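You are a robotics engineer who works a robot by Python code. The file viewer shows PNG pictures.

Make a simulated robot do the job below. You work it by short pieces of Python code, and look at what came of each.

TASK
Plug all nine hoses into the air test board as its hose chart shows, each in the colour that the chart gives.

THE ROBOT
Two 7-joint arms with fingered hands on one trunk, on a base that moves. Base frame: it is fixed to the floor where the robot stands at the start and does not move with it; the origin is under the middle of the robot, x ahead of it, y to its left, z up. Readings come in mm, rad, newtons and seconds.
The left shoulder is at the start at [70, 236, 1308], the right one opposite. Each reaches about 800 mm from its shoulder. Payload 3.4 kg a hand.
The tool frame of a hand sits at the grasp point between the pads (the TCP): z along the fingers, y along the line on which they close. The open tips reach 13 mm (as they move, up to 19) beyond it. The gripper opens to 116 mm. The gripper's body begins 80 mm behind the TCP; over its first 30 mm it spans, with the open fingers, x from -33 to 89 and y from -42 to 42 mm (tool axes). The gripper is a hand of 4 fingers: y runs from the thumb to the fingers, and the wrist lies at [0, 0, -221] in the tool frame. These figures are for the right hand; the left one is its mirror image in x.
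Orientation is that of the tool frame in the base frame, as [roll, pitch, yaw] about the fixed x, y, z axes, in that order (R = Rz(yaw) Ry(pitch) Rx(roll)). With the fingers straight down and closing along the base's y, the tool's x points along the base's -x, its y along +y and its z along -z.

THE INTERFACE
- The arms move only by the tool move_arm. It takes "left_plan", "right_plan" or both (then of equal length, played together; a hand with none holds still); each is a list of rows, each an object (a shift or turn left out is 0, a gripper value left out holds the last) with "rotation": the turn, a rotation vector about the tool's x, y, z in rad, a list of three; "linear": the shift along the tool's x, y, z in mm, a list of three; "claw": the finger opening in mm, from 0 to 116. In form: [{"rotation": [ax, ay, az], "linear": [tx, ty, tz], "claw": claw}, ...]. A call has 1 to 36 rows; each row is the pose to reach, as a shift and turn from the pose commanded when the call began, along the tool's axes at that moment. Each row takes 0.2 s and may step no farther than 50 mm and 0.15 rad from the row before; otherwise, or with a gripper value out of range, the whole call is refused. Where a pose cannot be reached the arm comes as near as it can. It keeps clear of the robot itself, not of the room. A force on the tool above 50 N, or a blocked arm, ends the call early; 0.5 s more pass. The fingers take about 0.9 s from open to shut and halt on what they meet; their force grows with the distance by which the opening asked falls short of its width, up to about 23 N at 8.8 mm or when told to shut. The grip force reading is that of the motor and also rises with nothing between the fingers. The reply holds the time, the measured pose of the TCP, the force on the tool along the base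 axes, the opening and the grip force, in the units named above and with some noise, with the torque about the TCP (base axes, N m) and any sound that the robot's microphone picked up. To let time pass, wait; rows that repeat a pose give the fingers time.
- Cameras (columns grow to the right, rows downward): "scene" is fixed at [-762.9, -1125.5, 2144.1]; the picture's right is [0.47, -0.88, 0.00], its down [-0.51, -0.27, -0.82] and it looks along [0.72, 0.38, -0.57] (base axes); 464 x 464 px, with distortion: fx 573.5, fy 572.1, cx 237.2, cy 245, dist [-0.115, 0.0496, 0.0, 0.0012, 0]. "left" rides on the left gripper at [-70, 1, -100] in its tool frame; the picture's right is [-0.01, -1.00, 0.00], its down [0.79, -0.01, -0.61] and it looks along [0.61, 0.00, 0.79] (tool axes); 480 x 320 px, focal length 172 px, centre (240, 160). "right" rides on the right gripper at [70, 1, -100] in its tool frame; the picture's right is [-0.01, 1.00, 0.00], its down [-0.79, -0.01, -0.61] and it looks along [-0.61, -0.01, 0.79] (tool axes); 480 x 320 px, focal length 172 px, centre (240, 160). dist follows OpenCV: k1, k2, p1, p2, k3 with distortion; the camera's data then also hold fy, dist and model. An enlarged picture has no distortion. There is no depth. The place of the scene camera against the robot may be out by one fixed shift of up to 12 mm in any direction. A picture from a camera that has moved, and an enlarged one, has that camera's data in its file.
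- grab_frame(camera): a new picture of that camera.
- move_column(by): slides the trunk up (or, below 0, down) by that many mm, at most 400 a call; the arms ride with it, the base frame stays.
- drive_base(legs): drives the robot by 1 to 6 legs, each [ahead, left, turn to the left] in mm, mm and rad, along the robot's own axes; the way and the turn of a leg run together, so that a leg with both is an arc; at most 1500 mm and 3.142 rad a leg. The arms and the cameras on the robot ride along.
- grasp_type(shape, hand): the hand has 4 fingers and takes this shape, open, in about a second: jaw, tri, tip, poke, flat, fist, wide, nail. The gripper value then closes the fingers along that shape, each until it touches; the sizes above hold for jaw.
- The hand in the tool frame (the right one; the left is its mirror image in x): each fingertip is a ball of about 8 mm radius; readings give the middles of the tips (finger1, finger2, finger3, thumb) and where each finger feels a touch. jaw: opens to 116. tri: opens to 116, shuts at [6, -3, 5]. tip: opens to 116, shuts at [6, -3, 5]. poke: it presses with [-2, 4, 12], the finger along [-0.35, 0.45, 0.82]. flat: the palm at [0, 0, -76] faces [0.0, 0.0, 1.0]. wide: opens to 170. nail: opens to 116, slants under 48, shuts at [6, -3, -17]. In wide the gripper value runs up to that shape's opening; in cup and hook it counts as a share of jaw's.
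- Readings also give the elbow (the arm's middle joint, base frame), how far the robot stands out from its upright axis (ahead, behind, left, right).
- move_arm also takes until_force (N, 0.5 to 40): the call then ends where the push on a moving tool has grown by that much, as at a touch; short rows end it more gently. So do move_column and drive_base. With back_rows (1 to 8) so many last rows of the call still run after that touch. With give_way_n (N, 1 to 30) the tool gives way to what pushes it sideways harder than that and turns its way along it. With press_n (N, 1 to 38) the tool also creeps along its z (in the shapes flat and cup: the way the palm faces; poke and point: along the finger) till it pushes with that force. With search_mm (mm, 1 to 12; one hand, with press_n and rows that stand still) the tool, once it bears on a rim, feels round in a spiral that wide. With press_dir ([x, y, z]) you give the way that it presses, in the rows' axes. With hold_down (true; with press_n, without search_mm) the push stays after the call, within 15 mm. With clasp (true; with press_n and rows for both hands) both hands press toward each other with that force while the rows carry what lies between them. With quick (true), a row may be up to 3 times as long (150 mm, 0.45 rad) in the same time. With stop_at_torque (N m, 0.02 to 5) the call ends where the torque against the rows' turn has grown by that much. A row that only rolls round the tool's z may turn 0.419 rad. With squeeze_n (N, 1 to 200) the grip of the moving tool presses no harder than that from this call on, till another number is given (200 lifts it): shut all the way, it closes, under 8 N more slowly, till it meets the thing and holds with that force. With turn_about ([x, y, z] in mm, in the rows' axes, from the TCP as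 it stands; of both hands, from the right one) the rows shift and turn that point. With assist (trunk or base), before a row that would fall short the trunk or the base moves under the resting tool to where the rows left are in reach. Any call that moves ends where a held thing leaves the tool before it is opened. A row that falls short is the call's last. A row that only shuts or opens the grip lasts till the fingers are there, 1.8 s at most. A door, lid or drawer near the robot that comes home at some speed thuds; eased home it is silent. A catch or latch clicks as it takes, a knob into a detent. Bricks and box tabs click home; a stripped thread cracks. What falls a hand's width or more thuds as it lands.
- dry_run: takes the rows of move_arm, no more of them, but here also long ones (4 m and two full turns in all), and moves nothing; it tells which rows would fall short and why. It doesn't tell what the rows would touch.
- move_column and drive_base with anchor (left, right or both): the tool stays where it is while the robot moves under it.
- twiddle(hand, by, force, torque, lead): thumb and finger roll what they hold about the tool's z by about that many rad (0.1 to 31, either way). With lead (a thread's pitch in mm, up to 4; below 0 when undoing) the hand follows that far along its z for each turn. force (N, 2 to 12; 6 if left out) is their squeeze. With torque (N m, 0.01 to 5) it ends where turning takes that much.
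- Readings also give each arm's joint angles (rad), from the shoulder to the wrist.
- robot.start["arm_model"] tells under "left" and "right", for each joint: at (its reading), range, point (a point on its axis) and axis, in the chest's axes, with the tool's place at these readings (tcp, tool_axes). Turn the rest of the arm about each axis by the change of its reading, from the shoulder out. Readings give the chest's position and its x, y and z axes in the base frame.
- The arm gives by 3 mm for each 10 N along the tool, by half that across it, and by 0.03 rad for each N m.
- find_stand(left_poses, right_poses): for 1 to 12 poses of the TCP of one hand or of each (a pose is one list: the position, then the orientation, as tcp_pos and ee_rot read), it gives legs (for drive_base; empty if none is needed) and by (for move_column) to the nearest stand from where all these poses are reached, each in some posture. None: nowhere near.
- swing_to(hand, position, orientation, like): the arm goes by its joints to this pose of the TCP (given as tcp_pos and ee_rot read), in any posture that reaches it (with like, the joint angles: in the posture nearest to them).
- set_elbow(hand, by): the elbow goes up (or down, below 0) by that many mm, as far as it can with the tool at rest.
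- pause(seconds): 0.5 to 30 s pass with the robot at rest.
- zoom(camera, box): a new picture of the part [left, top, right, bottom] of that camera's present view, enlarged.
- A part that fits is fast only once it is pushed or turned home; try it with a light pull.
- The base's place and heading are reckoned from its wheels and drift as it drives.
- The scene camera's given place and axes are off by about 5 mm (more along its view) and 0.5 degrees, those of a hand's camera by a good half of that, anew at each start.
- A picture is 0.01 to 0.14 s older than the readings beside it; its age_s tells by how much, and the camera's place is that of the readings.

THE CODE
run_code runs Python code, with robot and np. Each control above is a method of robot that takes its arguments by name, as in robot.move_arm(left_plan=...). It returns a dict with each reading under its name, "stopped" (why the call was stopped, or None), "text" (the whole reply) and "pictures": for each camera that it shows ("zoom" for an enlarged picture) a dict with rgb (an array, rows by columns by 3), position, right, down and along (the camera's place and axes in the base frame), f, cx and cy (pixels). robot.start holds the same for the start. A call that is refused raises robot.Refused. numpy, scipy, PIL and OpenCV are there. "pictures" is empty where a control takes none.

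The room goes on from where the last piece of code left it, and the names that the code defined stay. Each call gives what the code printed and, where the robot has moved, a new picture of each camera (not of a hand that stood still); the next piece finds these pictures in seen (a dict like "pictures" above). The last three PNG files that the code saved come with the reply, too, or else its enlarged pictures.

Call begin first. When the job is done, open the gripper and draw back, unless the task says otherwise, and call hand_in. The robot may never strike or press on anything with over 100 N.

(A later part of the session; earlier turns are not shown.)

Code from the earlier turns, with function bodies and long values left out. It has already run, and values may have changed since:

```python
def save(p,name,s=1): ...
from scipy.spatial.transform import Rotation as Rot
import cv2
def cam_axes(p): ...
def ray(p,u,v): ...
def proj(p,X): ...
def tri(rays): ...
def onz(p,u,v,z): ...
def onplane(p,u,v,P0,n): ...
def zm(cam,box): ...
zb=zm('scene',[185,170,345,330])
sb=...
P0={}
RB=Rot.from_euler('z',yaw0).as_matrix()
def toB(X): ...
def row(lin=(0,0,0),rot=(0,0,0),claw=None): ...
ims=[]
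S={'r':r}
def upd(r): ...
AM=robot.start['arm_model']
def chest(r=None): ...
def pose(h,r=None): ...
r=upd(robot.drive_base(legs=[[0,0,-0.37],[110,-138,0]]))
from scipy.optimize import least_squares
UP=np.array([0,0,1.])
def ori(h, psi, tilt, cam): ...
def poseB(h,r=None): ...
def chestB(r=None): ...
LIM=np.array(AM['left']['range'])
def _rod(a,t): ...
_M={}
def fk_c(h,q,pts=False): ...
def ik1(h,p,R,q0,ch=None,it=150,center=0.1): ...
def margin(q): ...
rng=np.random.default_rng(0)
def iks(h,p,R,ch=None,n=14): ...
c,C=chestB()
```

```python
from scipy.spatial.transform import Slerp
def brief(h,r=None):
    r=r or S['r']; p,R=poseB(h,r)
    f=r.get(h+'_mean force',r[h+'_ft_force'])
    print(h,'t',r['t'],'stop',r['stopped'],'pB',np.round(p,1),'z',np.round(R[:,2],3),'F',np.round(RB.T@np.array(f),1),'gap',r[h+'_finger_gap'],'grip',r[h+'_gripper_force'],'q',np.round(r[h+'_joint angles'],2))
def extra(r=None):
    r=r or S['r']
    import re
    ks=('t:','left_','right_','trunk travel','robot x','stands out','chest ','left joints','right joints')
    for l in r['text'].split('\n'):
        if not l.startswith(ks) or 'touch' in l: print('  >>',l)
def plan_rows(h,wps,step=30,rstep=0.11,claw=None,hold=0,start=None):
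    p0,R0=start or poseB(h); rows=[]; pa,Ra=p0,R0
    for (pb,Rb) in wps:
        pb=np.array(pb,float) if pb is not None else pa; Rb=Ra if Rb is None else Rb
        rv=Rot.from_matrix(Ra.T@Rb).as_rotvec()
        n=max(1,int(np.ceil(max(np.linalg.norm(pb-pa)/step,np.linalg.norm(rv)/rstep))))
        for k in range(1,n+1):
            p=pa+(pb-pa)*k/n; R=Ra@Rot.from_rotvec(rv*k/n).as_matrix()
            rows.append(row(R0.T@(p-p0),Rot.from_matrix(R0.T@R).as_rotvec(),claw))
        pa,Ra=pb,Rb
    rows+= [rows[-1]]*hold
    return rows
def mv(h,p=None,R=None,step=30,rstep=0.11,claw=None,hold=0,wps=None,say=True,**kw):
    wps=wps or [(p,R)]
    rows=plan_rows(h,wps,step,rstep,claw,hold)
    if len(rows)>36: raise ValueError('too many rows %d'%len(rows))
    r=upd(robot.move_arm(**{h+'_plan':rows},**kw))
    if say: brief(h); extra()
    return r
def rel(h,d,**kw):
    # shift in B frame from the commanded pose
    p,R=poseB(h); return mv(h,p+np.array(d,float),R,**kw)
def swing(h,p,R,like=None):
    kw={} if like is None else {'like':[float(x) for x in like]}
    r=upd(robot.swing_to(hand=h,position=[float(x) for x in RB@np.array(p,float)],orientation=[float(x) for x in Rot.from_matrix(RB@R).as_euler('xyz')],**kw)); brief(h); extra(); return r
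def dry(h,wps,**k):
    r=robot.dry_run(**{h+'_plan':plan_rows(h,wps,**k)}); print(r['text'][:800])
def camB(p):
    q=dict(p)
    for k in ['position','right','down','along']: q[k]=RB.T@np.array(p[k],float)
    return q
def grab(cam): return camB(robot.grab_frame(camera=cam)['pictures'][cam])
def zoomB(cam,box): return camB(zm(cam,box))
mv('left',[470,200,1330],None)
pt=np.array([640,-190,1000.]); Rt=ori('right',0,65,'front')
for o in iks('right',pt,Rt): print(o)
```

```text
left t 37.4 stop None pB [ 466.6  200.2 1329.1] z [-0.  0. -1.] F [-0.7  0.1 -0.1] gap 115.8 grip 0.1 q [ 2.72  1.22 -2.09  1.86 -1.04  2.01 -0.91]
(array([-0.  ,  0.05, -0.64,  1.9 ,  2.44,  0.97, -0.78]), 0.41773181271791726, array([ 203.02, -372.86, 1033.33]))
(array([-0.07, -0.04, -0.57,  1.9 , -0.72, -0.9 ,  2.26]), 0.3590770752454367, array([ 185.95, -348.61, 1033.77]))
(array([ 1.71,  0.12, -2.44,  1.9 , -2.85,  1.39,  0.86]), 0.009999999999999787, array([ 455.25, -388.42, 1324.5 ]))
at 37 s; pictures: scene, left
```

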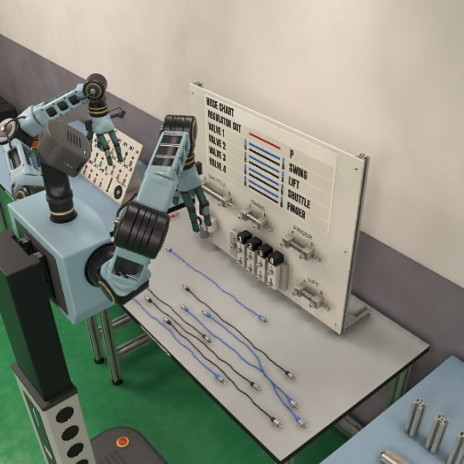

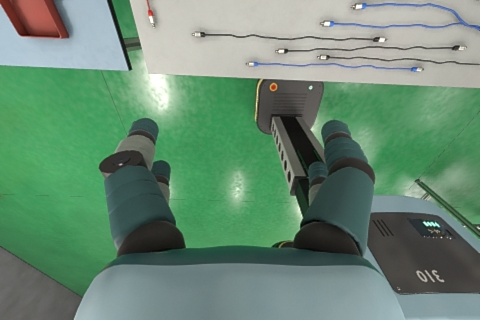

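```python
try:
    swing('right',[560,-300,1130],Rt,like=[0,0.05,-0.64,1.9,2.44,0.97,-0.78])
except robot.Refused as e: print(e)
```

```text
it found no way there; nothing moved
at 37 s; pictures: scene
```

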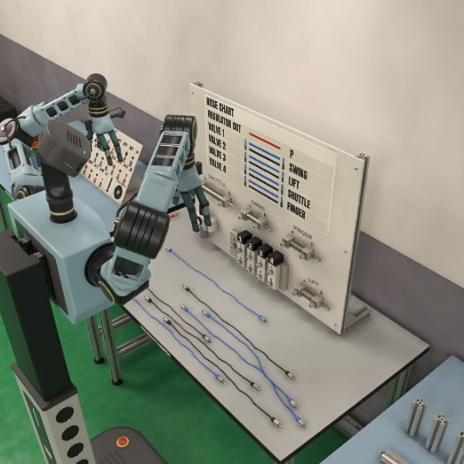

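```python
def qnow(h): return np.array(S['r'][h+'_joint angles'],float)
def fkB(h,q,ch=None):
    c,C=ch or chestB(); p,R,P,Ax=fk_c(h,q,True); return c+C@p,C@R,c+P@C.T
def showpath(h,qs,n=8):
    for a,b in zip(qs[:-1],qs[1:]):
        for t in np.linspace(0,1,n+1):
            q=np.array(a)*(1-t)+np.array(b)*t; p,R,P=fkB(h,q); print(round(t,2),'tcp',np.round(p),'z',R[:,2],'el',np.round(P[3]),'wr',np.round(P[5]))
qg,e,el=ik1('right',np.array([560,-300,1130.]),Rt,[0,0.05,-0.64,1.9,2.44,0.97,-0.78]); print(qg,e,el)
showpath('right',[qnow('right'),qg])
```

```text
[-0.27  0.11 -0.38  2.5   2.76  1.24 -1.27] 79.29176721254775 [ 134.52 -394.37 1037.08]
0.0 tcp [ 388. -344. 1391.] z [ 0.  0. -1.] el [ 158. -529. 1534.] wr [ 387. -344. 1612.]
0.12 tcp [ 343. -305. 1392.] z [-0.37  0.54 -0.75] el [ 182. -590. 1479.] wr [ 426. -425. 1558.]
0.25 tcp [ 321. -303. 1452.] z [-0.6   0.79 -0.12] el [ 201. -631. 1405.] wr [ 454. -478. 1478.]
0.38 tcp [ 346. -365. 1514.] z [-0.55  0.6   0.57] el [ 211. -648. 1321.] wr [ 468. -499. 1386.]
0.5 tcp [ 413. -467. 1513.] z [-0.24  0.09  0.97] el [ 209. -639. 1236.] wr [ 466. -487. 1299.]
0.62 tcp [ 495. -550. 1422.] z [ 0.2  -0.46  0.87] el [ 198. -605. 1157.] wr [ 450. -449. 1230.]
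0.75 tcp [ 558. -554. 1269.] z [ 0.6  -0.71  0.36] el [ 179. -549. 1094.] wr [ 425. -396. 1189.]
0.88 tcp [ 580. -458. 1132.] z [ 0.82 -0.53 -0.21] el [ 156. -476. 1053.] wr [ 398. -340. 1179.]
1.0 tcp [ 565. -298. 1083.] z [ 0.86 -0.02 -0.51] el [ 135. -394. 1037.] wr [ 374. -294. 1196.]
at 37 s; pictures: none, as the robot has not moved
```

```python
qg,e,el=ik1('right',np.array([640,-260,1050.]),Rt,[0,0.05,-0.64,1.9,2.44,0.97,-0.78]); print(qg,e,el)
showpath('right',[qnow('right'),qg],4)
def jgo(h,qg,n=4):
    q0=qnow(h)
    for k in range(1,n+1):
        q=q0+(np.array(qg)-q0)*k/n; p,R,P=fkB(h,q); swing(h,p,R,like=q)
try: jgo('right',qg,4)
except robot.Refused as e: print(e)
```

```text
[-0.05  0.16 -0.47  2.15  2.69  1.04 -1.  ] 0.20571558230636655 [ 194.48 -405.   1034.38]
0.0 tcp [ 388. -344. 1391.] z [ 0.  0. -1.] el [ 158. -529. 1534.] wr [ 387. -344. 1612.]
0.25 tcp [ 350. -309. 1471.] z [-0.48  0.87 -0.13] el [ 195. -630. 1409.] wr [ 456. -501. 1501.]
0.5 tcp [ 457. -485. 1526.] z [-0.16  0.2   0.97] el [ 217. -640. 1244.] wr [ 493. -530. 1312.]
0.75 tcp [ 622. -564. 1264.] z [ 0.63 -0.63  0.45] el [ 214. -555. 1102.] wr [ 483. -425. 1164.]
1.0 tcp [ 640. -260. 1050.] z [ 0.91 -0.   -0.42] el [ 194. -405. 1034.] wr [ 439. -260. 1144.]
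right t 42.7 stop None pB [ 349.6 -309.6 1470.2] z [-0.48  0.87 -0.13] F [ 0.3 -0.4  0.1] gap 115.3 grip 0.2 q [ 0.28  2.28  0.    2.02 -2.52 -1.72 -1.99]
it found no way there; nothing moved
at 43 s; pictures: scene, right
```

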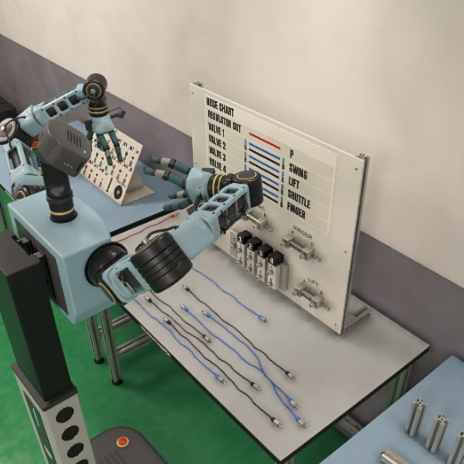

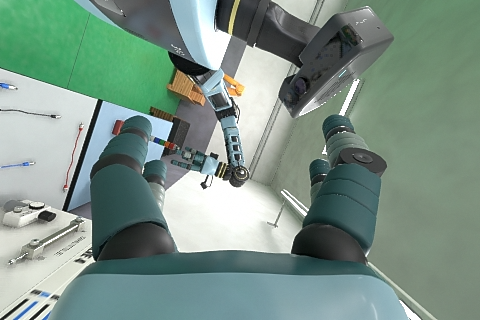

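```python
qg2,e,el=ik1('right',np.array([640,-260,1050.]),Rt,[-0.07,0.1,-0.57,2.1,-0.6,-0.95,2.2]); print(qg2,e,el)
qm=np.array([0.2,1.3,-0.2,2.0,-1.2,-0.9,0.0])
showpath('right',[qnow('right'),qm,qg2],5)
def jrows(h,qs,step=45,rstep=0.13):
    # poses along a joint path, spaced for rows
    W=[]; p0,R0,_=fkB(h,qs[0]); pm,Rm=poseB(h); off=pm-p0
    pl,Rl=p0,R0
    for a,b in zip(qs[:-1],qs[1:]):
        prev=None
        for t in np.linspace(0,1,401)[1:]:
            q=np.array(a)*(1-t)+np.array(b)*t; p,R,_=fkB(h,q)
            if np.linalg.norm(p-pl)>step or np.linalg.norm(Rot.from_matrix(Rl.T@R).as_rotvec())>rstep:
                W.append(prev); pl,Rl=prev[0],prev[1]
            prev=(p,R,q)
        W.append(prev); pl,Rl=prev[0],prev[1]
    return W
W=jrows('right',[qnow('right'),qm,qg2]); print(len(W))
dry('right',[(w[0],w[1]) for w in W[:18]],step=50,rstep=0.149)
```

```text
[-0.09  0.06 -0.42  2.14 -0.46 -1.    2.04] 0.03815539085493803 [ 181.94 -380.26 1033.1 ]
0.0 tcp [ 348. -308. 1472.] z [-0.48  0.87 -0.13] el [ 160. -583. 1487.] wr [ 453. -500. 1501.]
0.2 tcp [ 392. -330. 1532.] z [-0.34  0.89  0.32] el [ 175. -614. 1444.] wr [ 467. -526. 1461.]
0.4 tcp [ 451. -388. 1570.] z [-0.13  0.7   0.71] el [ 190. -636. 1396.] wr [ 480. -542. 1414.]
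0.6 tcp [ 522. -462. 1567.] z [0.14 0.38 0.91] el [ 204. -647. 1344.] wr [ 491. -547. 1365.]
0.8 tcp [ 595. -527. 1514.] z [0.43 0.06 0.9 ] el [ 216. -648. 1290.] wr [ 501. -541. 1314.]
1.0 tcp [ 660. -556. 1422.] z [ 0.69 -0.15  0.71] el [ 226. -637. 1237.] wr [ 508. -523. 1265.]
0.0 tcp [ 660. -556. 1422.] z [ 0.69 -0.15  0.71] el [ 226. -637. 1237.] wr [ 508. -523. 1265.]
0.2 tcp [ 682. -548. 1317.] z [ 0.8  -0.31  0.51] el [ 230. -609. 1172.] wr [ 504. -479. 1205.]
0.4 tcp [ 689. -510. 1215.] z [ 0.89 -0.38  0.24] el [ 226. -567. 1116.] wr [ 492. -425. 1161.]
0.6 tcp [ 683. -444. 1129.] z [ 0.94 -0.35 -0.03] el [ 215. -512. 1072.] wr [ 475. -367. 1136.]
0.8 tcp [ 665. -357. 1071.] z [ 0.94 -0.21 -0.27] el [ 199. -448. 1044.] wr [ 457. -310. 1131.]
1.0 tcp [ 640. -260. 1050.] z [ 0.91  0.   -0.42] el [ 182. -380. 1033.] wr [ 439. -260. 1144.]
59
every row is in reach
right fingertips at the last pose, as now bent (base frame): [[384.0, -713.0, 1545.0], [403.0, -681.0, 1534.0], [297.0, -608.0, 1563.0], [279.0, -639.0, 1574.0]]
at 43 s; pictures: scene
```

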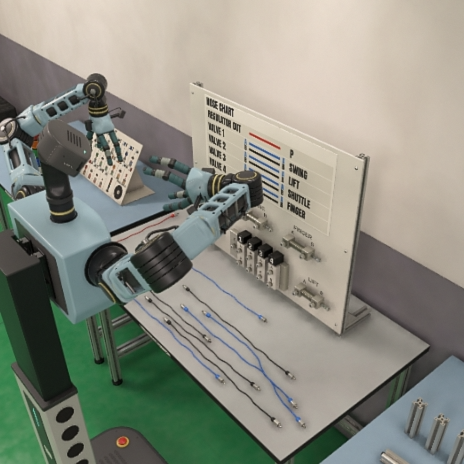

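```python
def follow(h,W,chunk=15,**kw):
    for i in range(0,len(W),chunk):
        r=mv(h,wps=[(w[0],w[1]) for w in W[i:i+chunk]],step=49.5,rstep=0.149,**kw)
        print('   want q',np.round(W[min(i+chunk,len(W))-1][2],2))
        if r['stopped']: return False
    return True
follow('right',W)
```

```text
right t 46.2 stop None pB [ 517.6 -455.  1569.6] z [0.11 0.41 0.9 ] F [-0.9  0.2 -0.4] gap 115.3 grip 0.0 q [ 0.09  2.05 -0.15  2.01 -1.52 -1.55 -0.84]
   want q [ 0.23  1.71 -0.12  2.01 -1.75 -1.24 -0.82]
right t 49.9 stop None pB [ 668.2 -559.3 1390. ] z [ 0.73 -0.22  0.65] F [-0.5 -0.2 -0.8] gap 115.3 grip 0.0 q [-0.58  1.84  0.27  2.03 -0.88 -1.36  0.43]
   want q [ 0.18  1.22 -0.21  2.01 -1.15 -0.91  0.13]
right t 53.4 stop None pB [ 685.4 -461.5 1145.8] z [ 0.93 -0.37  0.03] F [-0.4  0.3 -0.3] gap 115.3 grip 0.0 q [-1.18  2.34  0.49  2.09 -0.17 -1.6   2.26]
   want q [ 0.04  0.61 -0.32  2.08 -0.79 -0.95  1.13]
right t 55.0 stop None pB [ 675.1 -402.4 1097.5] z [ 0.94 -0.29 -0.17] F [-0.9 -0.  -0.7] gap 115.3 grip 0.0 q [-1.18  2.55  0.47  2.12  0.04 -1.53  2.88]
  >> right hand out of reach, approached as far as the arm can: row 5 (row 5: joint 1, 2 at its end (1 is at the shoulder); short by 10.0 mm and 0.052 rad)
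   want q [-0.09  0.06 -0.42  2.14 -0.46 -1.    2.04]
at 55 s; pictures: scene, right
```

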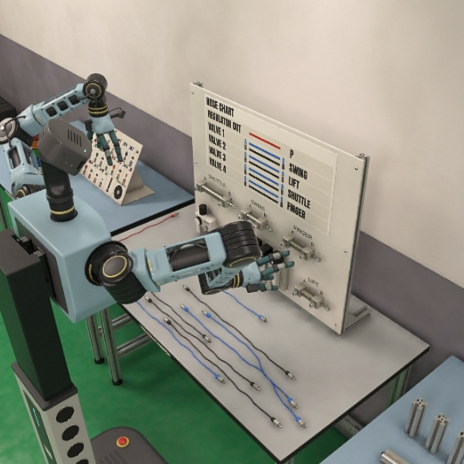

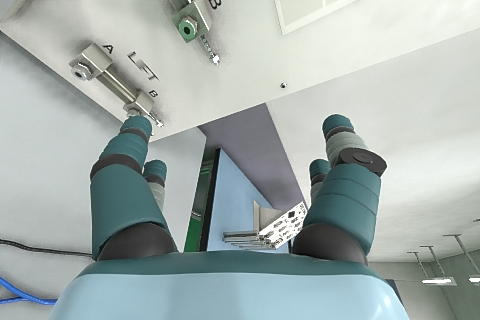

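```python
upd(robot.drive_base(legs=[[-250,0,0]])); brief('right')
p,R,_=fkB('right',qg2)
for pp in [p+[0,-80,80],p+[0,0,50],p]:
    q,e,el=ik1('right',pp,R,qg2); print(q,e)
    try:
        swing('right',pp,R,like=q); break
    except robot.Refused as ex: print(ex)
```

```text
right t 57.6 stop None pB [ 418.5 -401.2 1097.2] z [ 0.94 -0.28 -0.17] F [-0.1 -0.3 -0.4] gap 115.3 grip 0.0 q [-1.18  2.55  0.47  2.12  0.04 -1.53  2.88]
[-0.    0.17 -0.18  2.36 -0.11 -1.23  1.84] 0.07034739282174002
right t 60.8 stop None pB [ 385.2 -336.6 1132.1] z [ 0.91  0.   -0.42] F [-0.5 -0.7 -0.2] gap 115.3 grip 0.1 q [ 0.4   0.93 -0.68  2.37  0.04 -1.26  2.65]
at 61 s; pictures: scene, right, left
```

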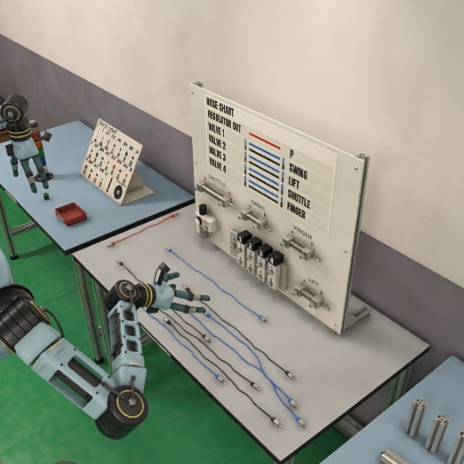

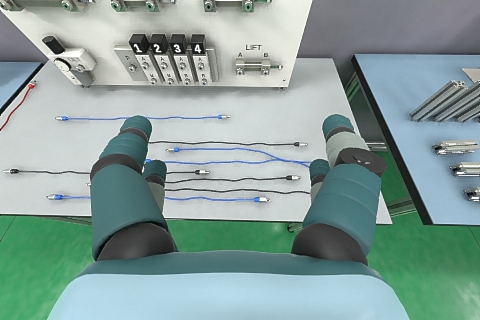

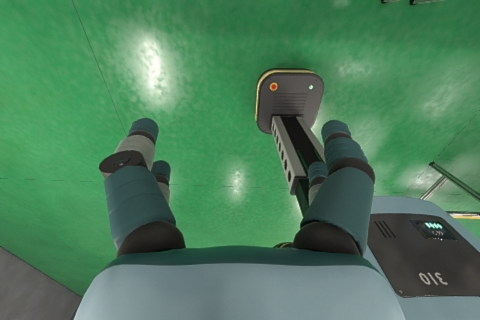

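```python
c,C=chestB(); print(c)
Rl=ori('left',0,65,'front')
pl_=np.array([385,c[1]+250,1132.])
q,e,el=ik1('left',pl_,Rl,[0,0.17,-0.18,2.36,-0.11,-1.23,1.84]); print(q,e)
showpath('left',[qnow('left'),q],6)
try: swing('left',pl_,Rl,like=q)
except robot.Refused as ex: print(ex)
```

```text
[-144.62 -141.67 1310.3 ]
[-0.01  0.23 -0.04  2.35  0.08 -1.19  1.76] 0.06911048565779362
0.0 tcp [ 206.  201. 1328.] z [ 0. -0. -1.] el [ -22.  347. 1409.] wr [ 206.  202. 1549.]
0.17 tcp [ 244.   16. 1298.] z [ 0.03 -0.42 -0.91] el [  42.  323. 1406.] wr [ 238.  109. 1499.]
0.33 tcp [ 211. -154. 1328.] z [-0.14 -0.85 -0.51] el [ 104.  294. 1360.] wr [ 242.   35. 1440.]
0.5 tcp [ 202. -220. 1429.] z [-0.12 -0.98  0.16] el [ 136.  262. 1276.] wr [ 229.   -4. 1393.]
0.67 tcp [ 295. -158. 1488.] z [ 0.35 -0.72  0.6 ] el [ 121.  228. 1176.] wr [ 218.    1. 1354.]
0.83 tcp [ 411.  -21. 1377.] z [ 0.9  -0.29  0.34] el [  53.  193. 1090.] wr [ 212.   43. 1302.]
1.0 tcp [ 385.  108. 1132.] z [ 0.91 -0.   -0.42] el [ -55.  158. 1043.] wr [ 184.  108. 1226.]
left t 65.2 stop None pB [ 385.6  108.  1131.5] z [ 0.91  0.   -0.42] F [-0.2  0.   0.5] gap 115.9 grip 0.0 q [ 0.18  1.   -0.4   2.35  0.15 -1.1   2.54]
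at 65 s; pictures: scene, left
```

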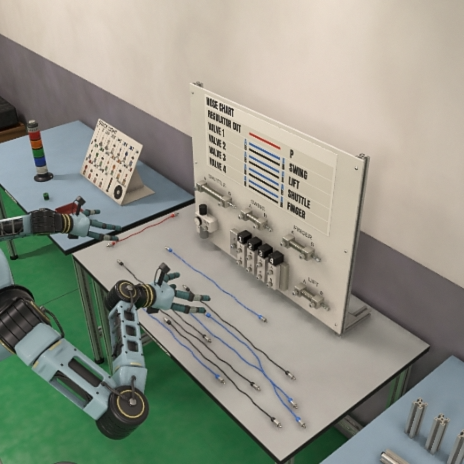

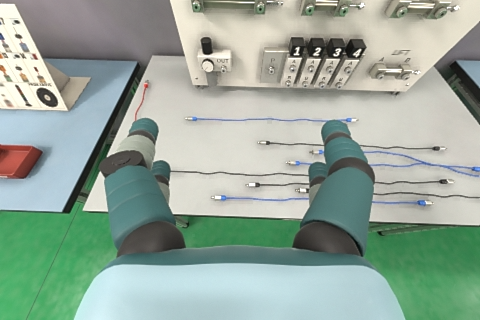

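```python
upd(robot.drive_base(legs=[[250,0,0]])); brief('right'); brief('left'); print(chestB()[0])
mv('right',[690,-190,930],Rt)
A1=grab('right'); save(A1,'a.png',2)
A1z=zoomB('right',[120,0,360,160]); save(A1z,'b.png',2)
```

```text
right t 67.7 stop None pB [ 638.  -334.8 1133. ] z [ 0.91  0.01 -0.43] F [-0.2  0.2 -0.4] gap 115.3 grip 0.0 q [ 0.41  0.94 -0.69  2.37  0.04 -1.26  2.66]
left t 67.7 stop None pB [ 639.4  112.  1131.9] z [ 0.91  0.   -0.42] F [-0.2 -0.7  0. ] gap 115.9 grip 0.0 q [ 0.18  0.99 -0.4   2.35  0.15 -1.1   2.54]
[ 108.44 -139.18 1309.8 ]
right t 70.8 stop None pB [ 690.6 -189.2  928.9] z [ 0.91 -0.   -0.42] F [ 0.   0.2 -0.2] gap 115.3 grip 0.0 q [ 0.24  0.15 -0.78  1.51 -0.71 -0.86  2.73]
at 71 s; pictures: scene, right, left, a.png, b.png
```

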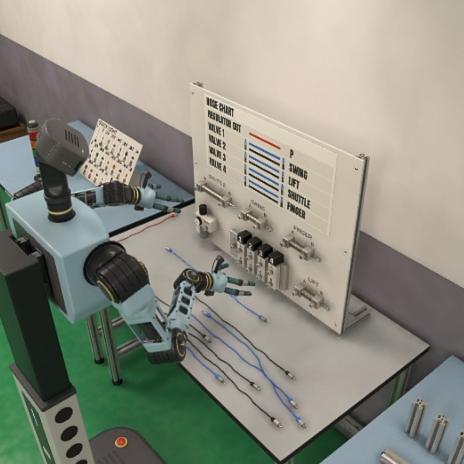

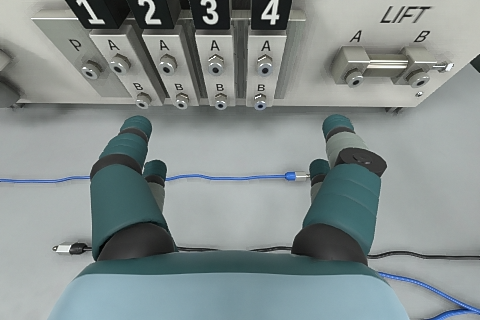

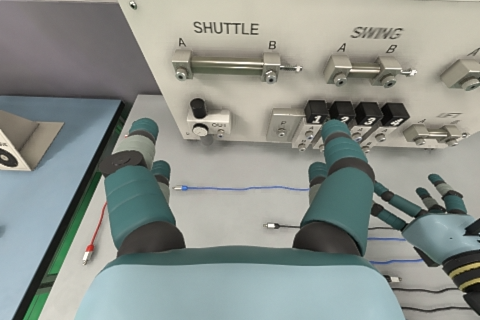

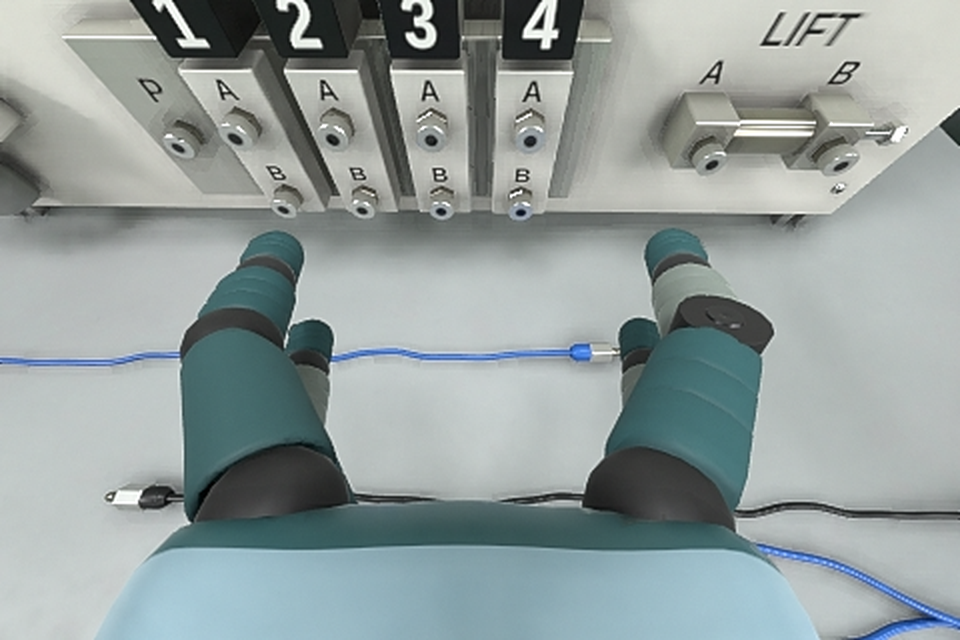

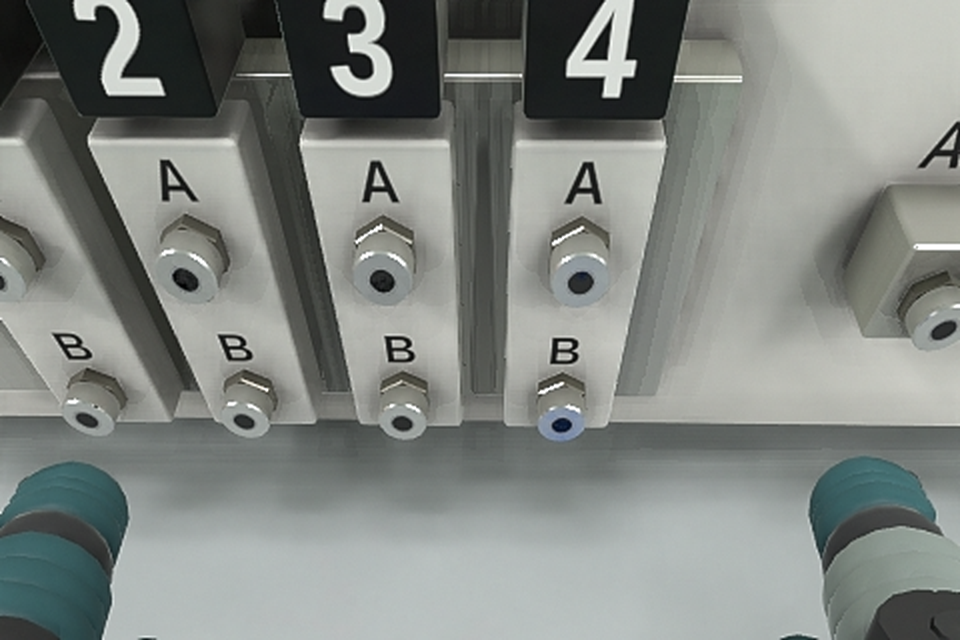

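```python
def zat(cam,X,half=40,base=None):
    base=base or grab(cam); u,v=proj(base,X)
    if cam=='scene':
        W_,H_=464,464; hw=hh=half
    else:
        W_,H_=480,320; hw=half*1.5; hh=half
    u=np.clip(u,hw,W_-hw); v=np.clip(v,hh,H_-hh)
    return zoomB(cam,[u-hw,v-hh,u+hw,v+hh])
mv('right',[690,-281,865],Rt)
Z1=zat('right',[721,-281,802],27); save(Z1,'a.png',2)
mv('right',[600,-281,865],Rt)
Z2=zat('right',[721,-281,802],27); save(Z2,'b.png',2)
print(Z1['f'],Z2['f'])
```

```text
right t 72.2 stop None pB [ 689.6 -282.1  865.3] z [ 0.91 -0.   -0.42] F [-0.3 -0.1 -0.9] gap 115.3 grip 0.0 q [ 0.05  0.16 -0.46  1.42 -0.79 -0.49  2.66]
right t 73.9 stop None pB [ 600.3 -280.4  865.4] z [ 0.91 -0.   -0.42] F [0.5 0.4 0.5] gap 115.3 grip 0.0 q [-0.28  0.12 -0.38  1.7  -0.92 -0.46  2.62]
1022.5 1022.5
at 74 s; pictures: scene, right, a.png, b.png
```

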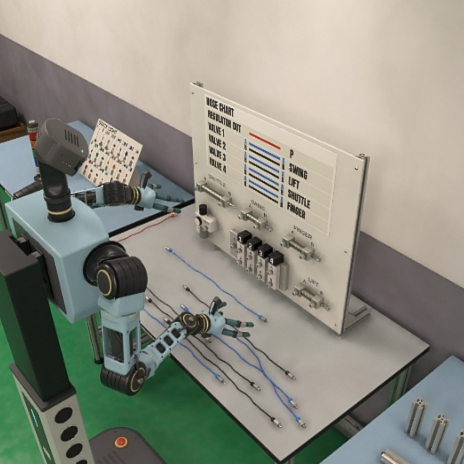

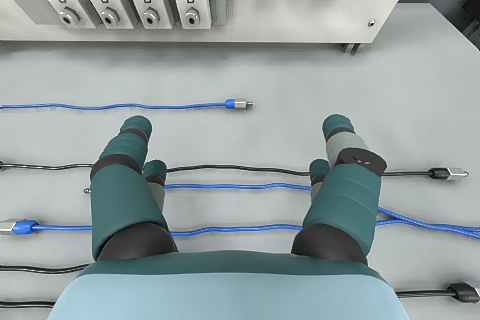

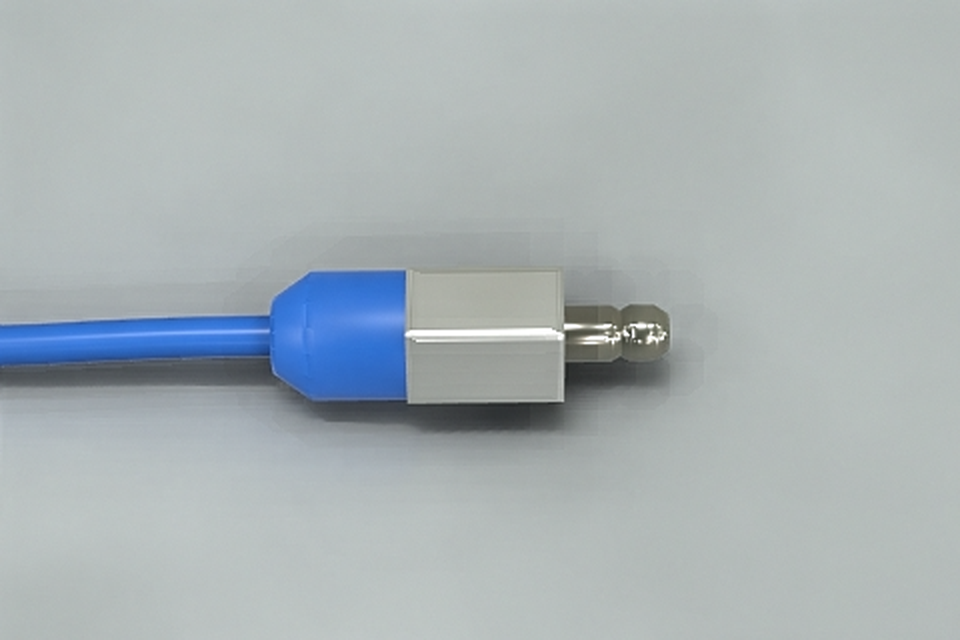

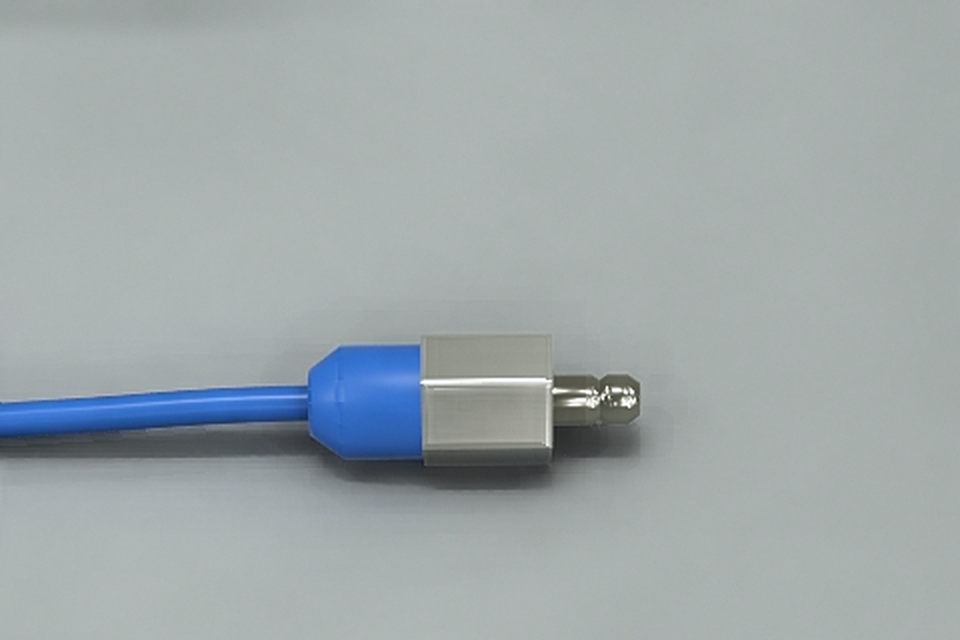

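```python
def T2(a,ua,b,ub,s=2):
    X,e=tri([ray(a,ua[0]/s,ua[1]/s),ray(b,ub[0]/s,ub[1]/s)]); return X,e
for nm,a,b in [('tip',(673,333),(642,400)),('collar end',(271,337),(307,403)),('top near edge front',(564,332),(552,380)),('top near edge rear',(406,334),(421,381)),('top far edge front',(562,269),(552,334)),('mid near edge front',(564,402),(552,446))]:
    X,e=T2(Z1,a,Z2,b); print(nm,X,np.round(e,2))
X,_=T2(Z1,(673,333),Z2,(642,400)); dep=(X-Z1['position'])@Z1['along']; s=dep/Z1['f']/2; print('mm/px',s)
print('stem dia',57*s,'stem len',108*s,'hex len',157*s,'collar len',136*s,'collar dia',130*s,'hose',41*s)
```

```text
tip [ 732.21 -300.73  779.93] [0.38 0.38]
collar end [ 731.9  -258.23  780.08] [0.21 0.21]
top near edge front [ 728.64 -289.05  786.75] [0.27 0.27]
top near edge rear [ 728.38 -272.93  786.98] [0.21 0.21]
top far edge front [ 735.71 -289.05  787.46] [0.16 0.16]
mid near edge front [ 723.61 -289.09  780.82] [0.28 0.28]
mm/px 0.10616849274167234
stem dia 6.051604086275323 stem len 11.466197216100612 hex len 16.668453360442555 collar len 14.438915012867438 collar dia 13.801904056417404 hose 4.352908202408566
at 74 s; pictures: none, as the robot has not moved
```

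```python
A2=grab('right'); save(A2,'a.png',2)
print({k:v for k,v in A2.items() if k!='rgb'}); print({k:v for k,v in Z2.items() if k!='rgb'}); print({k:v for k,v in Z1.items() if k!='rgb'})
for k in ['1A','4A','1B','4B','P']:
    print(k,toB(P0[k]),proj(A1,toB(P0[k]))*2,proj(A2,toB(P0[k]))*2)
print(proj(A1,[721,-281,802])*2,proj(A1,[732,-281,780])*2)
print(S['r']['text'])
```

```text
{'position': array([ 537.64, -281.67,  969.8 ]), 'right': array([-0.  , -1.  , -0.01]), 'down': array([-0.89,  0.01, -0.46]), 'along': array([ 0.46,  0.01, -0.89]), 'f': 172.5, 'cx': 240.0, 'cy': 160.0, 'age_s': 0.127}
{'position': array([ 537.64, -281.67,  969.8 ]), 'right': array([-0.  , -1.  , -0.01]), 'down': array([-0.89,  0.01, -0.46]), 'along': array([ 0.46,  0.01, -0.89]), 'f': 1022.5, 'cx': 243.0, 'cy': 533.3, 'age_s': 0.127}
{'position': array([ 627.41, -283.28,  970.2 ]), 'right': array([-0.  , -1.  , -0.01]), 'down': array([-0.89,  0.  , -0.46]), 'along': array([ 0.46,  0.  , -0.89]), 'f': 1022.5, 'cx': 248.9, 'cy': 189.6, 'age_s': 0.113}
1A [795.42 -56.58 937.07] [199.43 105.28] [ -38.45 -167.12]
4A [ 795.25 -218.35  931.17] [537.09 114.01] [ 337.67 -149.45]
1B [795.71 -55.77 882.94] [262.1  194.35] [86.72 -5.56]
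4B [ 795.88 -218.59  878.15] [525.57 197.42] [372.16   1.84]
P [817.05   0.45 916.98] [137.97 119.99] [ -66.68 -108.5 ]
[607.68 353.57] [596.27 351.21]
t: 73.9
left_tcp_pos: [635.9, -125.6, 1131.9]
left_ee_rot: [-3.133, 1.135, 2.783]
left_ft_force: [0.6, -0.4, -0.3]
left_ft_torque: [0.02, -0.05, 0.02]
left_finger_gap: 115.9
left_gripper_force: 0.0
left_shape: jaw
left_fingertips: [[-19.2, 65.9, 3.9], [18.5, 66.5, 5.3], [19.3, -66.0, 5.9], [-19.9, -65.3, 4.8]]
left_joint angles: [0.18, 0.993, -0.4, 2.351, 0.148, -1.098, 2.541]
left_elbow: [325.5, 217.4, 1157.8]
right_tcp_pos: [458.1, -478.7, 865.4]
right_ee_rot: [3.14, -1.135, -0.37]
right_ft_force: [0.6, 0.2, 0.5]
right_ft_torque: [0.0, 0.0, 0.0]
right_finger_gap: 115.3
right_gripper_force: 0.0
right_shape: jaw
right_fingertips: [[19.2, 66.0, 4.2], [-18.7, 66.6, 4.1], [-18.9, -66.3, 4.0], [18.9, -65.9, 5.7]]
right_joint angles: [-0.281, 0.12, -0.377, 1.698, -0.923, -0.464, 2.623]
right_elbow: [-25.0, -416.6, 1041.2]
right joints allow a turn about the tool's z of: [0.873, -6.283]
trunk travel left (down, up): [-817.0, 123.0]
robot x, y, heading: [46.4, -167.2, -0.356]
stands out: [560.0, 263.0, 536.0, 318.0]
chest position: [48.4, -166.9, 1310.1]
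chest axes: [[0.9363, -0.3511, -0.0013], [0.3511, 0.9363, -0.0007], [0.0015, 0.0002, 1.0]]
at 74 s; pictures: a.png
```

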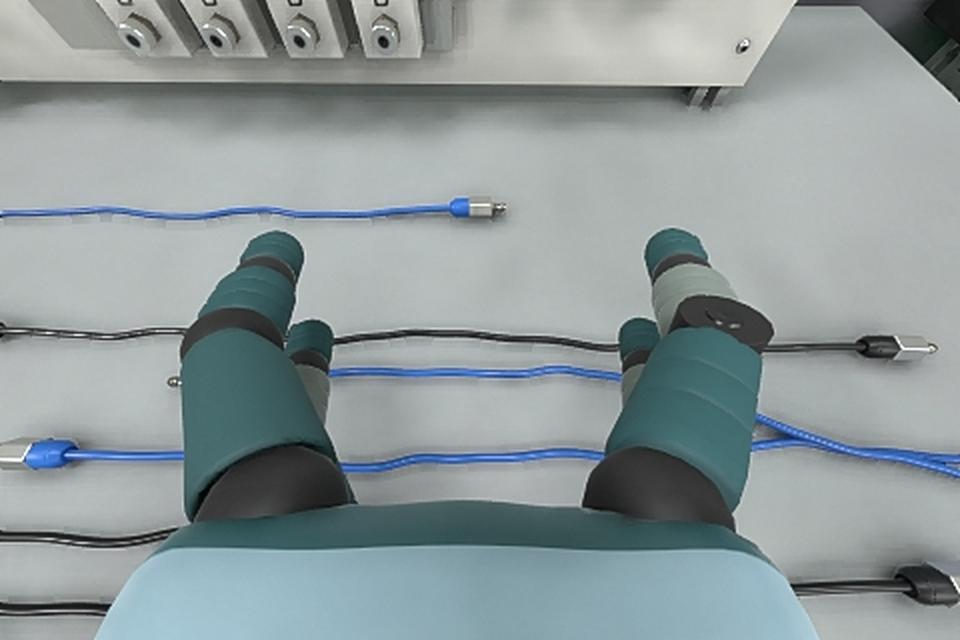

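```python
obs={'1B':((287,203),(136,40)),'2B':((364,207),(216,40)),'3B':((441,210),(298,41)),'4B':((520,211),(384,42))}
PT={}
for k,v in obs.items():
    X,e=T2(A1,v[0],A2,v[1]); print(k,X,np.round(e,2),X-toB(P0[k])); PT[k]=X
d=np.mean([PT[k]-toB(P0[k]) for k in obs],0)
for k in P0:
    if k not in PT: PT[k]=toB(P0[k])+d
for k in ['FiA','FiB','LiA','LiB']:
    zbB=camB(zb)
    # shift so that the scene camera agrees at the known ports
    ref=onplane(zbB,sb['SwB'][0]/2,sb['SwB'][1]/2,toB(P0['SwB']),np.array([1.,0,0]))
    X=onplane(zbB,sb[k][0]/2,sb[k][1]/2,toB(P0['SwB']),np.array([1.,0,0])); PT[k]=X-ref+PT['SwB']; print(k,PT[k])
def find_hole(z,X,dia=6.5,dbg=False,search=2.5):
    g=cv2.GaussianBlur(z['rgb'].astype(np.float32).mean(2),(0,0),1.0)
    u,v=proj(z,X); dep=(X-z['position'])@z['along']; rad=dia/2*z['f']/dep
    best=None
    for th in np.arange(30,150,8):
        n,lab,st,ce=cv2.connectedComponentsWithStats((g<th).astype(np.uint8))
        for i in range(1,n):
            a=st[i,4]
            if a<0.25*np.pi*rad**2 or a>1.8*np.pi*rad**2: continue
            if np.hypot(ce[i][0]-u,ce[i][1]-v)>search*2*rad: continue
            cs,_=cv2.findContours((lab==i).astype(np.uint8),cv2.RETR_EXTERNAL,cv2.CHAIN_APPROX_NONE); c=max(cs,key=len)
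            if len(c)<10: continue
            el=cv2.fitEllipse(c); (ex,ey),(w,hh),an=el
            if min(w,hh)/max(w,hh)<0.35: continue
            pts=c[:,0,:]-[ex,ey]; t=np.radians(an); Rr=np.array([[np.cos(t),np.sin(t)],[-np.sin(t),np.cos(t)]]); pp=pts@Rr.T
            res=np.std(np.hypot(pp[:,0]/(w/2),pp[:,1]/(hh/2)))
            sc_=res+0.1*abs(max(w,hh)/(2*rad)-1)
            if best is None or sc_<best[0]: best=(sc_,ex+0.5,ey+0.5,max(w,hh)/z['f']*dep,el,res)
    return best
def crop(z,u,v,s=60,mark=True):
    im=z['rgb'].copy()
    if mark: cv2.drawMarker(im,(int(u),int(v)),(255,0,0),cv2.MARKER_CROSS,8,1)
    im=np.pad(im,((s,s),(s,s),(0,0))); u=int(np.clip(u,0,z['rgb'].shape[1]));v=int(np.clip(v,0,z['rgb'].shape[0])); return im[v:v+2*s,u:u+2*s]
def montage(ims,nc=8):
    h,w=ims[0].shape[:2]; ims=ims+[np.zeros_like(ims[0])]*((-len(ims))%nc)
    return np.vstack([np.hstack(ims[i:i+nc]) for i in range(0,len(ims),nc)])
CAL=[]
def collect(h,keys,ims):
    r=upd(robot.pause(seconds=0.5)); base=grab(h); pB,RBh=poseB(h)
    for k in keys:
        u,v=proj(base,PT[k])
        if not(25<u<455 and 12<v<240) or (PT[k]-base['position'])@base['along']<40: continue
        if v>105 and (80<u<175 or 295<u<395): continue
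        z=zat(h,PT[k],27,base); b=find_hole(z,PT[k])
        if b is None or b[5]>0.06: continue
        CAL.append(dict(h=h,k=k,cam={a:c for a,c in z.items() if a!='rgb'},uv=(b[1],b[2]),p=pB,R=RBh,dia=b[3],view=r['t']))
        ims.append(crop(z,b[1],b[2],40))
ims=[]
VK=['1A','2A','3A','4A','1B','2B','3B','4B','P','LiA','LiB','OUT']
for p,psi,tl in [([690,-190,900],0,65),([720,-140,900],0,80),([640,-140,880],0,85),([700,-260,920],20,70),([720,-110,950],-10,55)]:
    mv('right',p,ori('right',psi,tl,'front')); collect('right',VK,ims)
save(montage(ims,12),'a.png'); print(len(CAL),np.median([c['dia'] for c in CAL]))
```

```text
1B [819.16 -47.68 851.92] [2.39 2.39] [ 23.45   8.09 -31.02]
2B [ 812.38 -106.02  854.21] [1.8 1.8] [ 16.68   4.26 -27.55]
3B [ 808.96 -161.48  854.41] [1.22 1.22] [ 13.54   2.87 -25.57]
4B [ 809.22 -217.83  852.92] [0.66 0.66] [ 13.34   0.76 -25.23]
FiA [ 822.63 -258.52 1042.18]
FiB [ 822.63 -345.49 1037.16]
LiA [ 822.63 -327.62  876.27]
LiB [ 822.63 -405.32  873.1 ]
right t 75.4 stop None pB [ 688.2 -188.   900.8] z [ 0.91 -0.   -0.42] F [ 0.1 -0.6  0.5] gap 115.3 grip 0.1 q [ 0.07 -0.11 -0.46  1.4  -0.92 -0.6   2.55]
right t 76.8 stop None pB [ 705.6 -164.   899.4] z [ 0.95  0.01 -0.3 ] F [-0.9  0.8  0.1] gap 115.3 grip 0.0 q [ 0.16 -0.13 -0.53  1.18 -1.32 -0.55  3.  ]
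  >> right hand out of reach, approached as far as the arm can: row 2 (row 2: joint 7 at its end (1 is at the shoulder); short by 8.0 mm and 0.035 rad)
right t 77.5 stop None pB [ 705.7 -164.3  899.6] z [ 0.95  0.   -0.3 ] F [ 1.4  0.2 -0.1] gap 115.3 grip 0.1 q [ 0.16 -0.13 -0.53  1.19 -1.31 -0.56  3.  ]
  >> right hand out of reach, approached as far as the arm can: row 1 (row 1: joint 7 at its end (1 is at the shoulder); short by 24.0 mm and 0.07 rad)
right t 79.4 stop None pB [ 699.3 -262.4  920.4] z [ 0.89  0.32 -0.34] F [ 0.5 -0.2  0. ] gap 115.3 grip 0.0 q [ 0.17  0.47 -0.65  1.55 -0.34 -0.3   2.45]
right t 82.2 stop None pB [ 716.5 -109.1  952.7] z [ 0.81 -0.14 -0.57] F [-0.6  0.6 -0.2] gap 115.3 grip 0.0 q [ 0.52 -0.2  -0.81  1.13 -0.62 -1.15  2.74]
44 7.408606174451691
at 83 s; pictures: scene, right, a.png
```

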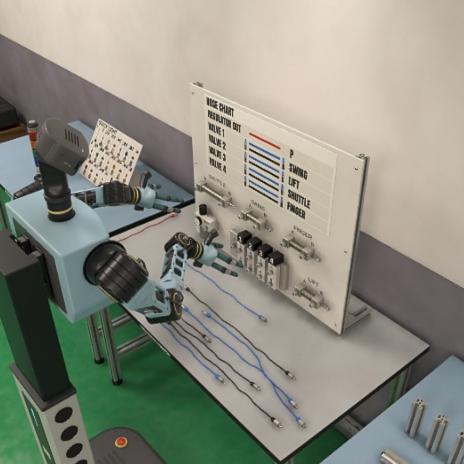

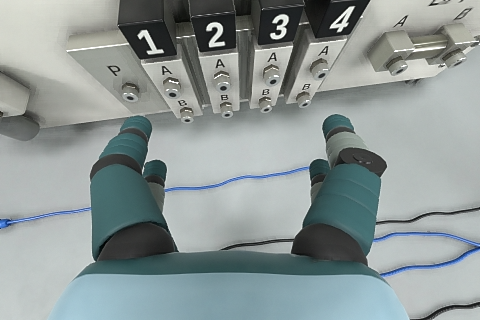

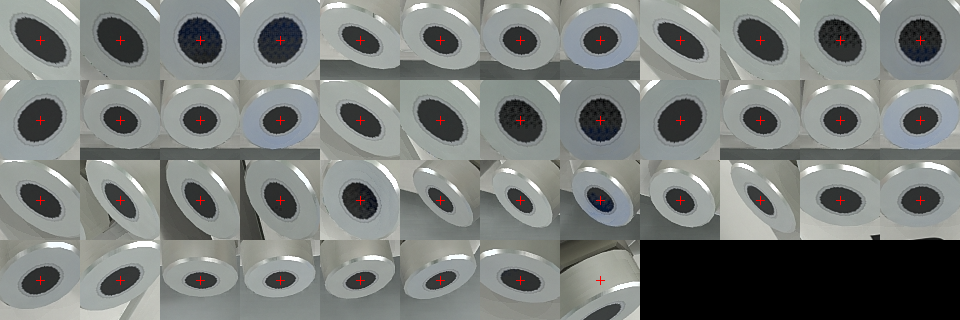

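```python
CAL=CAL[:-1]
def fit_cal(CAL,extra_f=False,sig_t=3,sig_r=0.005,vt=0.3,vr=0.001,pr=True):
    keys=sorted({c['k'] for c in CAL}); views=sorted({(c['h'],c['view']) for c in CAL}); hs=sorted({c['h'] for c in CAL})
    nk,nv,nh=len(keys),len(views),len(hs)
    def res(x):
        M=x[:8*nh].reshape(nh,8); Pk=x[8*nh:8*nh+3*nk].reshape(nk,3); Vv=x[8*nh+3*nk:].reshape(nv,6); out=[]
        for c in CAL:
            m=M[hs.index(c['h'])]; v=Vv[views.index((c['h'],c['view']))]; cam=c['cam']; A=cam_axes(cam)
            X=A.T@(Pk[keys.index(c['k'])]-cam['position'])-m[:3]-v[:3]
            X=Rot.from_rotvec(m[3:6]+v[3:]).inv().apply(X); xy=X[:2]/X[2]; xy=xy*(1+m[6]+m[7]*(xy@xy))
            out+=list((xy*cam['f']+[cam['cx'],cam['cy']]-np.array(c['uv']))/1.0)
        for m in M: out+=list(m[:3]/sig_t)+list(m[3:6]/sig_r)+list(m[6:]/(0.05 if extra_f else 1e-5))
        out+=list((Vv[:,:3]/vt).ravel())+list((Vv[:,3:]/vr).ravel())+list(((Pk-np.array([PT[k] for k in keys]))/100).ravel())
        return np.array(out)
    x0=np.r_[np.zeros(8*nh),np.array([PT[k] for k in keys]).ravel(),np.zeros(6*nv)]
    s=least_squares(res,x0,x_scale='jac'); x=s.x
    M=x[:8*nh].reshape(nh,8); Pk=dict(zip(keys,x[8*nh:8*nh+3*nk].reshape(nk,3)))
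    if pr:
        print('rms px',np.sqrt(np.mean(s.fun[:2*len(CAL)]**2)),'max',np.abs(s.fun[:2*len(CAL)]).max())
        sd=np.sqrt(np.diag(np.linalg.inv(s.jac.T@s.jac)))
        for i,(h,m) in enumerate(zip(hs,M)): print(h,m[:3],m[3:]*1000,'sd',sd[8*i:8*i+3],sd[8*i+3:8*i+8]*1000)
        for k in keys: print(k,Pk[k],sum(c['k']==k for c in CAL))
        Vv=x[8*nh+3*nk:].reshape(nv,6); print(np.c_[Vv[:,:3],Vv[:,3:]*1000])
    return dict(zip(hs,M)),Pk
fit_cal(CAL); fit_cal(CAL,True);
```

```text
rms px 0.22470245996245386 max 0.5787438868934487
right [ 1.75  1.22 -3.2 ] [-0.53  4.16 -0.37 -0.    0.  ] sd [1.75 1.88 1.87] [3.32 2.96 3.65 0.01 0.01]
1A [808.95 -53.09 910.06] 5
1B [808.96 -53.26 855.84] 3
2A [ 807.37 -109.23  910.19] 5
2B [ 807.48 -109.36  855.84] 5
3A [ 805.92 -165.42  910.26] 5
3B [ 805.88 -165.6   855.91] 5
4A [ 804.35 -221.73  910.35] 5
4B [ 804.3  -221.9   855.97] 5
P [832.74   6.31 887.81] 5
[[ 0.24  0.09 -0.15  0.01  0.49 -0.5 ]
 [-0.22  0.22  0.32 -0.71 -0.39  0.39]
 [-0.1   0.25  0.25 -0.71 -0.33  0.57]
 [-0.19 -0.25 -0.11  0.57 -0.23 -0.7 ]
 [ 0.29 -0.3  -0.35  0.83  0.63  0.22]]
rms px 0.2380121295915058 max 0.6521273280325204
right [ 2.15  1.29 -2.8 ] [-1.17  3.92 -0.68 -6.17  1.15] sd [1.83 1.93 1.94] [3.88 3.04 3.67 9.04 3.52]
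1A [808.85 -53.18 910.2 ] 5
1B [808.75 -53.28 856.11] 3
2A [ 807.24 -109.44  910.4 ] 5
2B [ 807.27 -109.53  856.14] 5
3A [ 805.77 -165.74  910.49] 5
3B [ 805.66 -165.91  856.22] 5
4A [ 804.21 -222.13  910.58] 5
4B [ 804.09 -222.34  856.28] 5
P [832.65   6.41 887.96] 5
[[ 0.29  0.13 -0.23  0.01  0.4  -0.43]
 [-0.23  0.19  0.32 -0.63 -0.39  0.34]
 [-0.11  0.23  0.25 -0.63 -0.33  0.52]
 [-0.19 -0.24 -0.06  0.44 -0.07 -0.65]
 [ 0.25 -0.3  -0.31  0.76  0.55  0.19]]
at 83 s; pictures: none, as the robot has not moved
```

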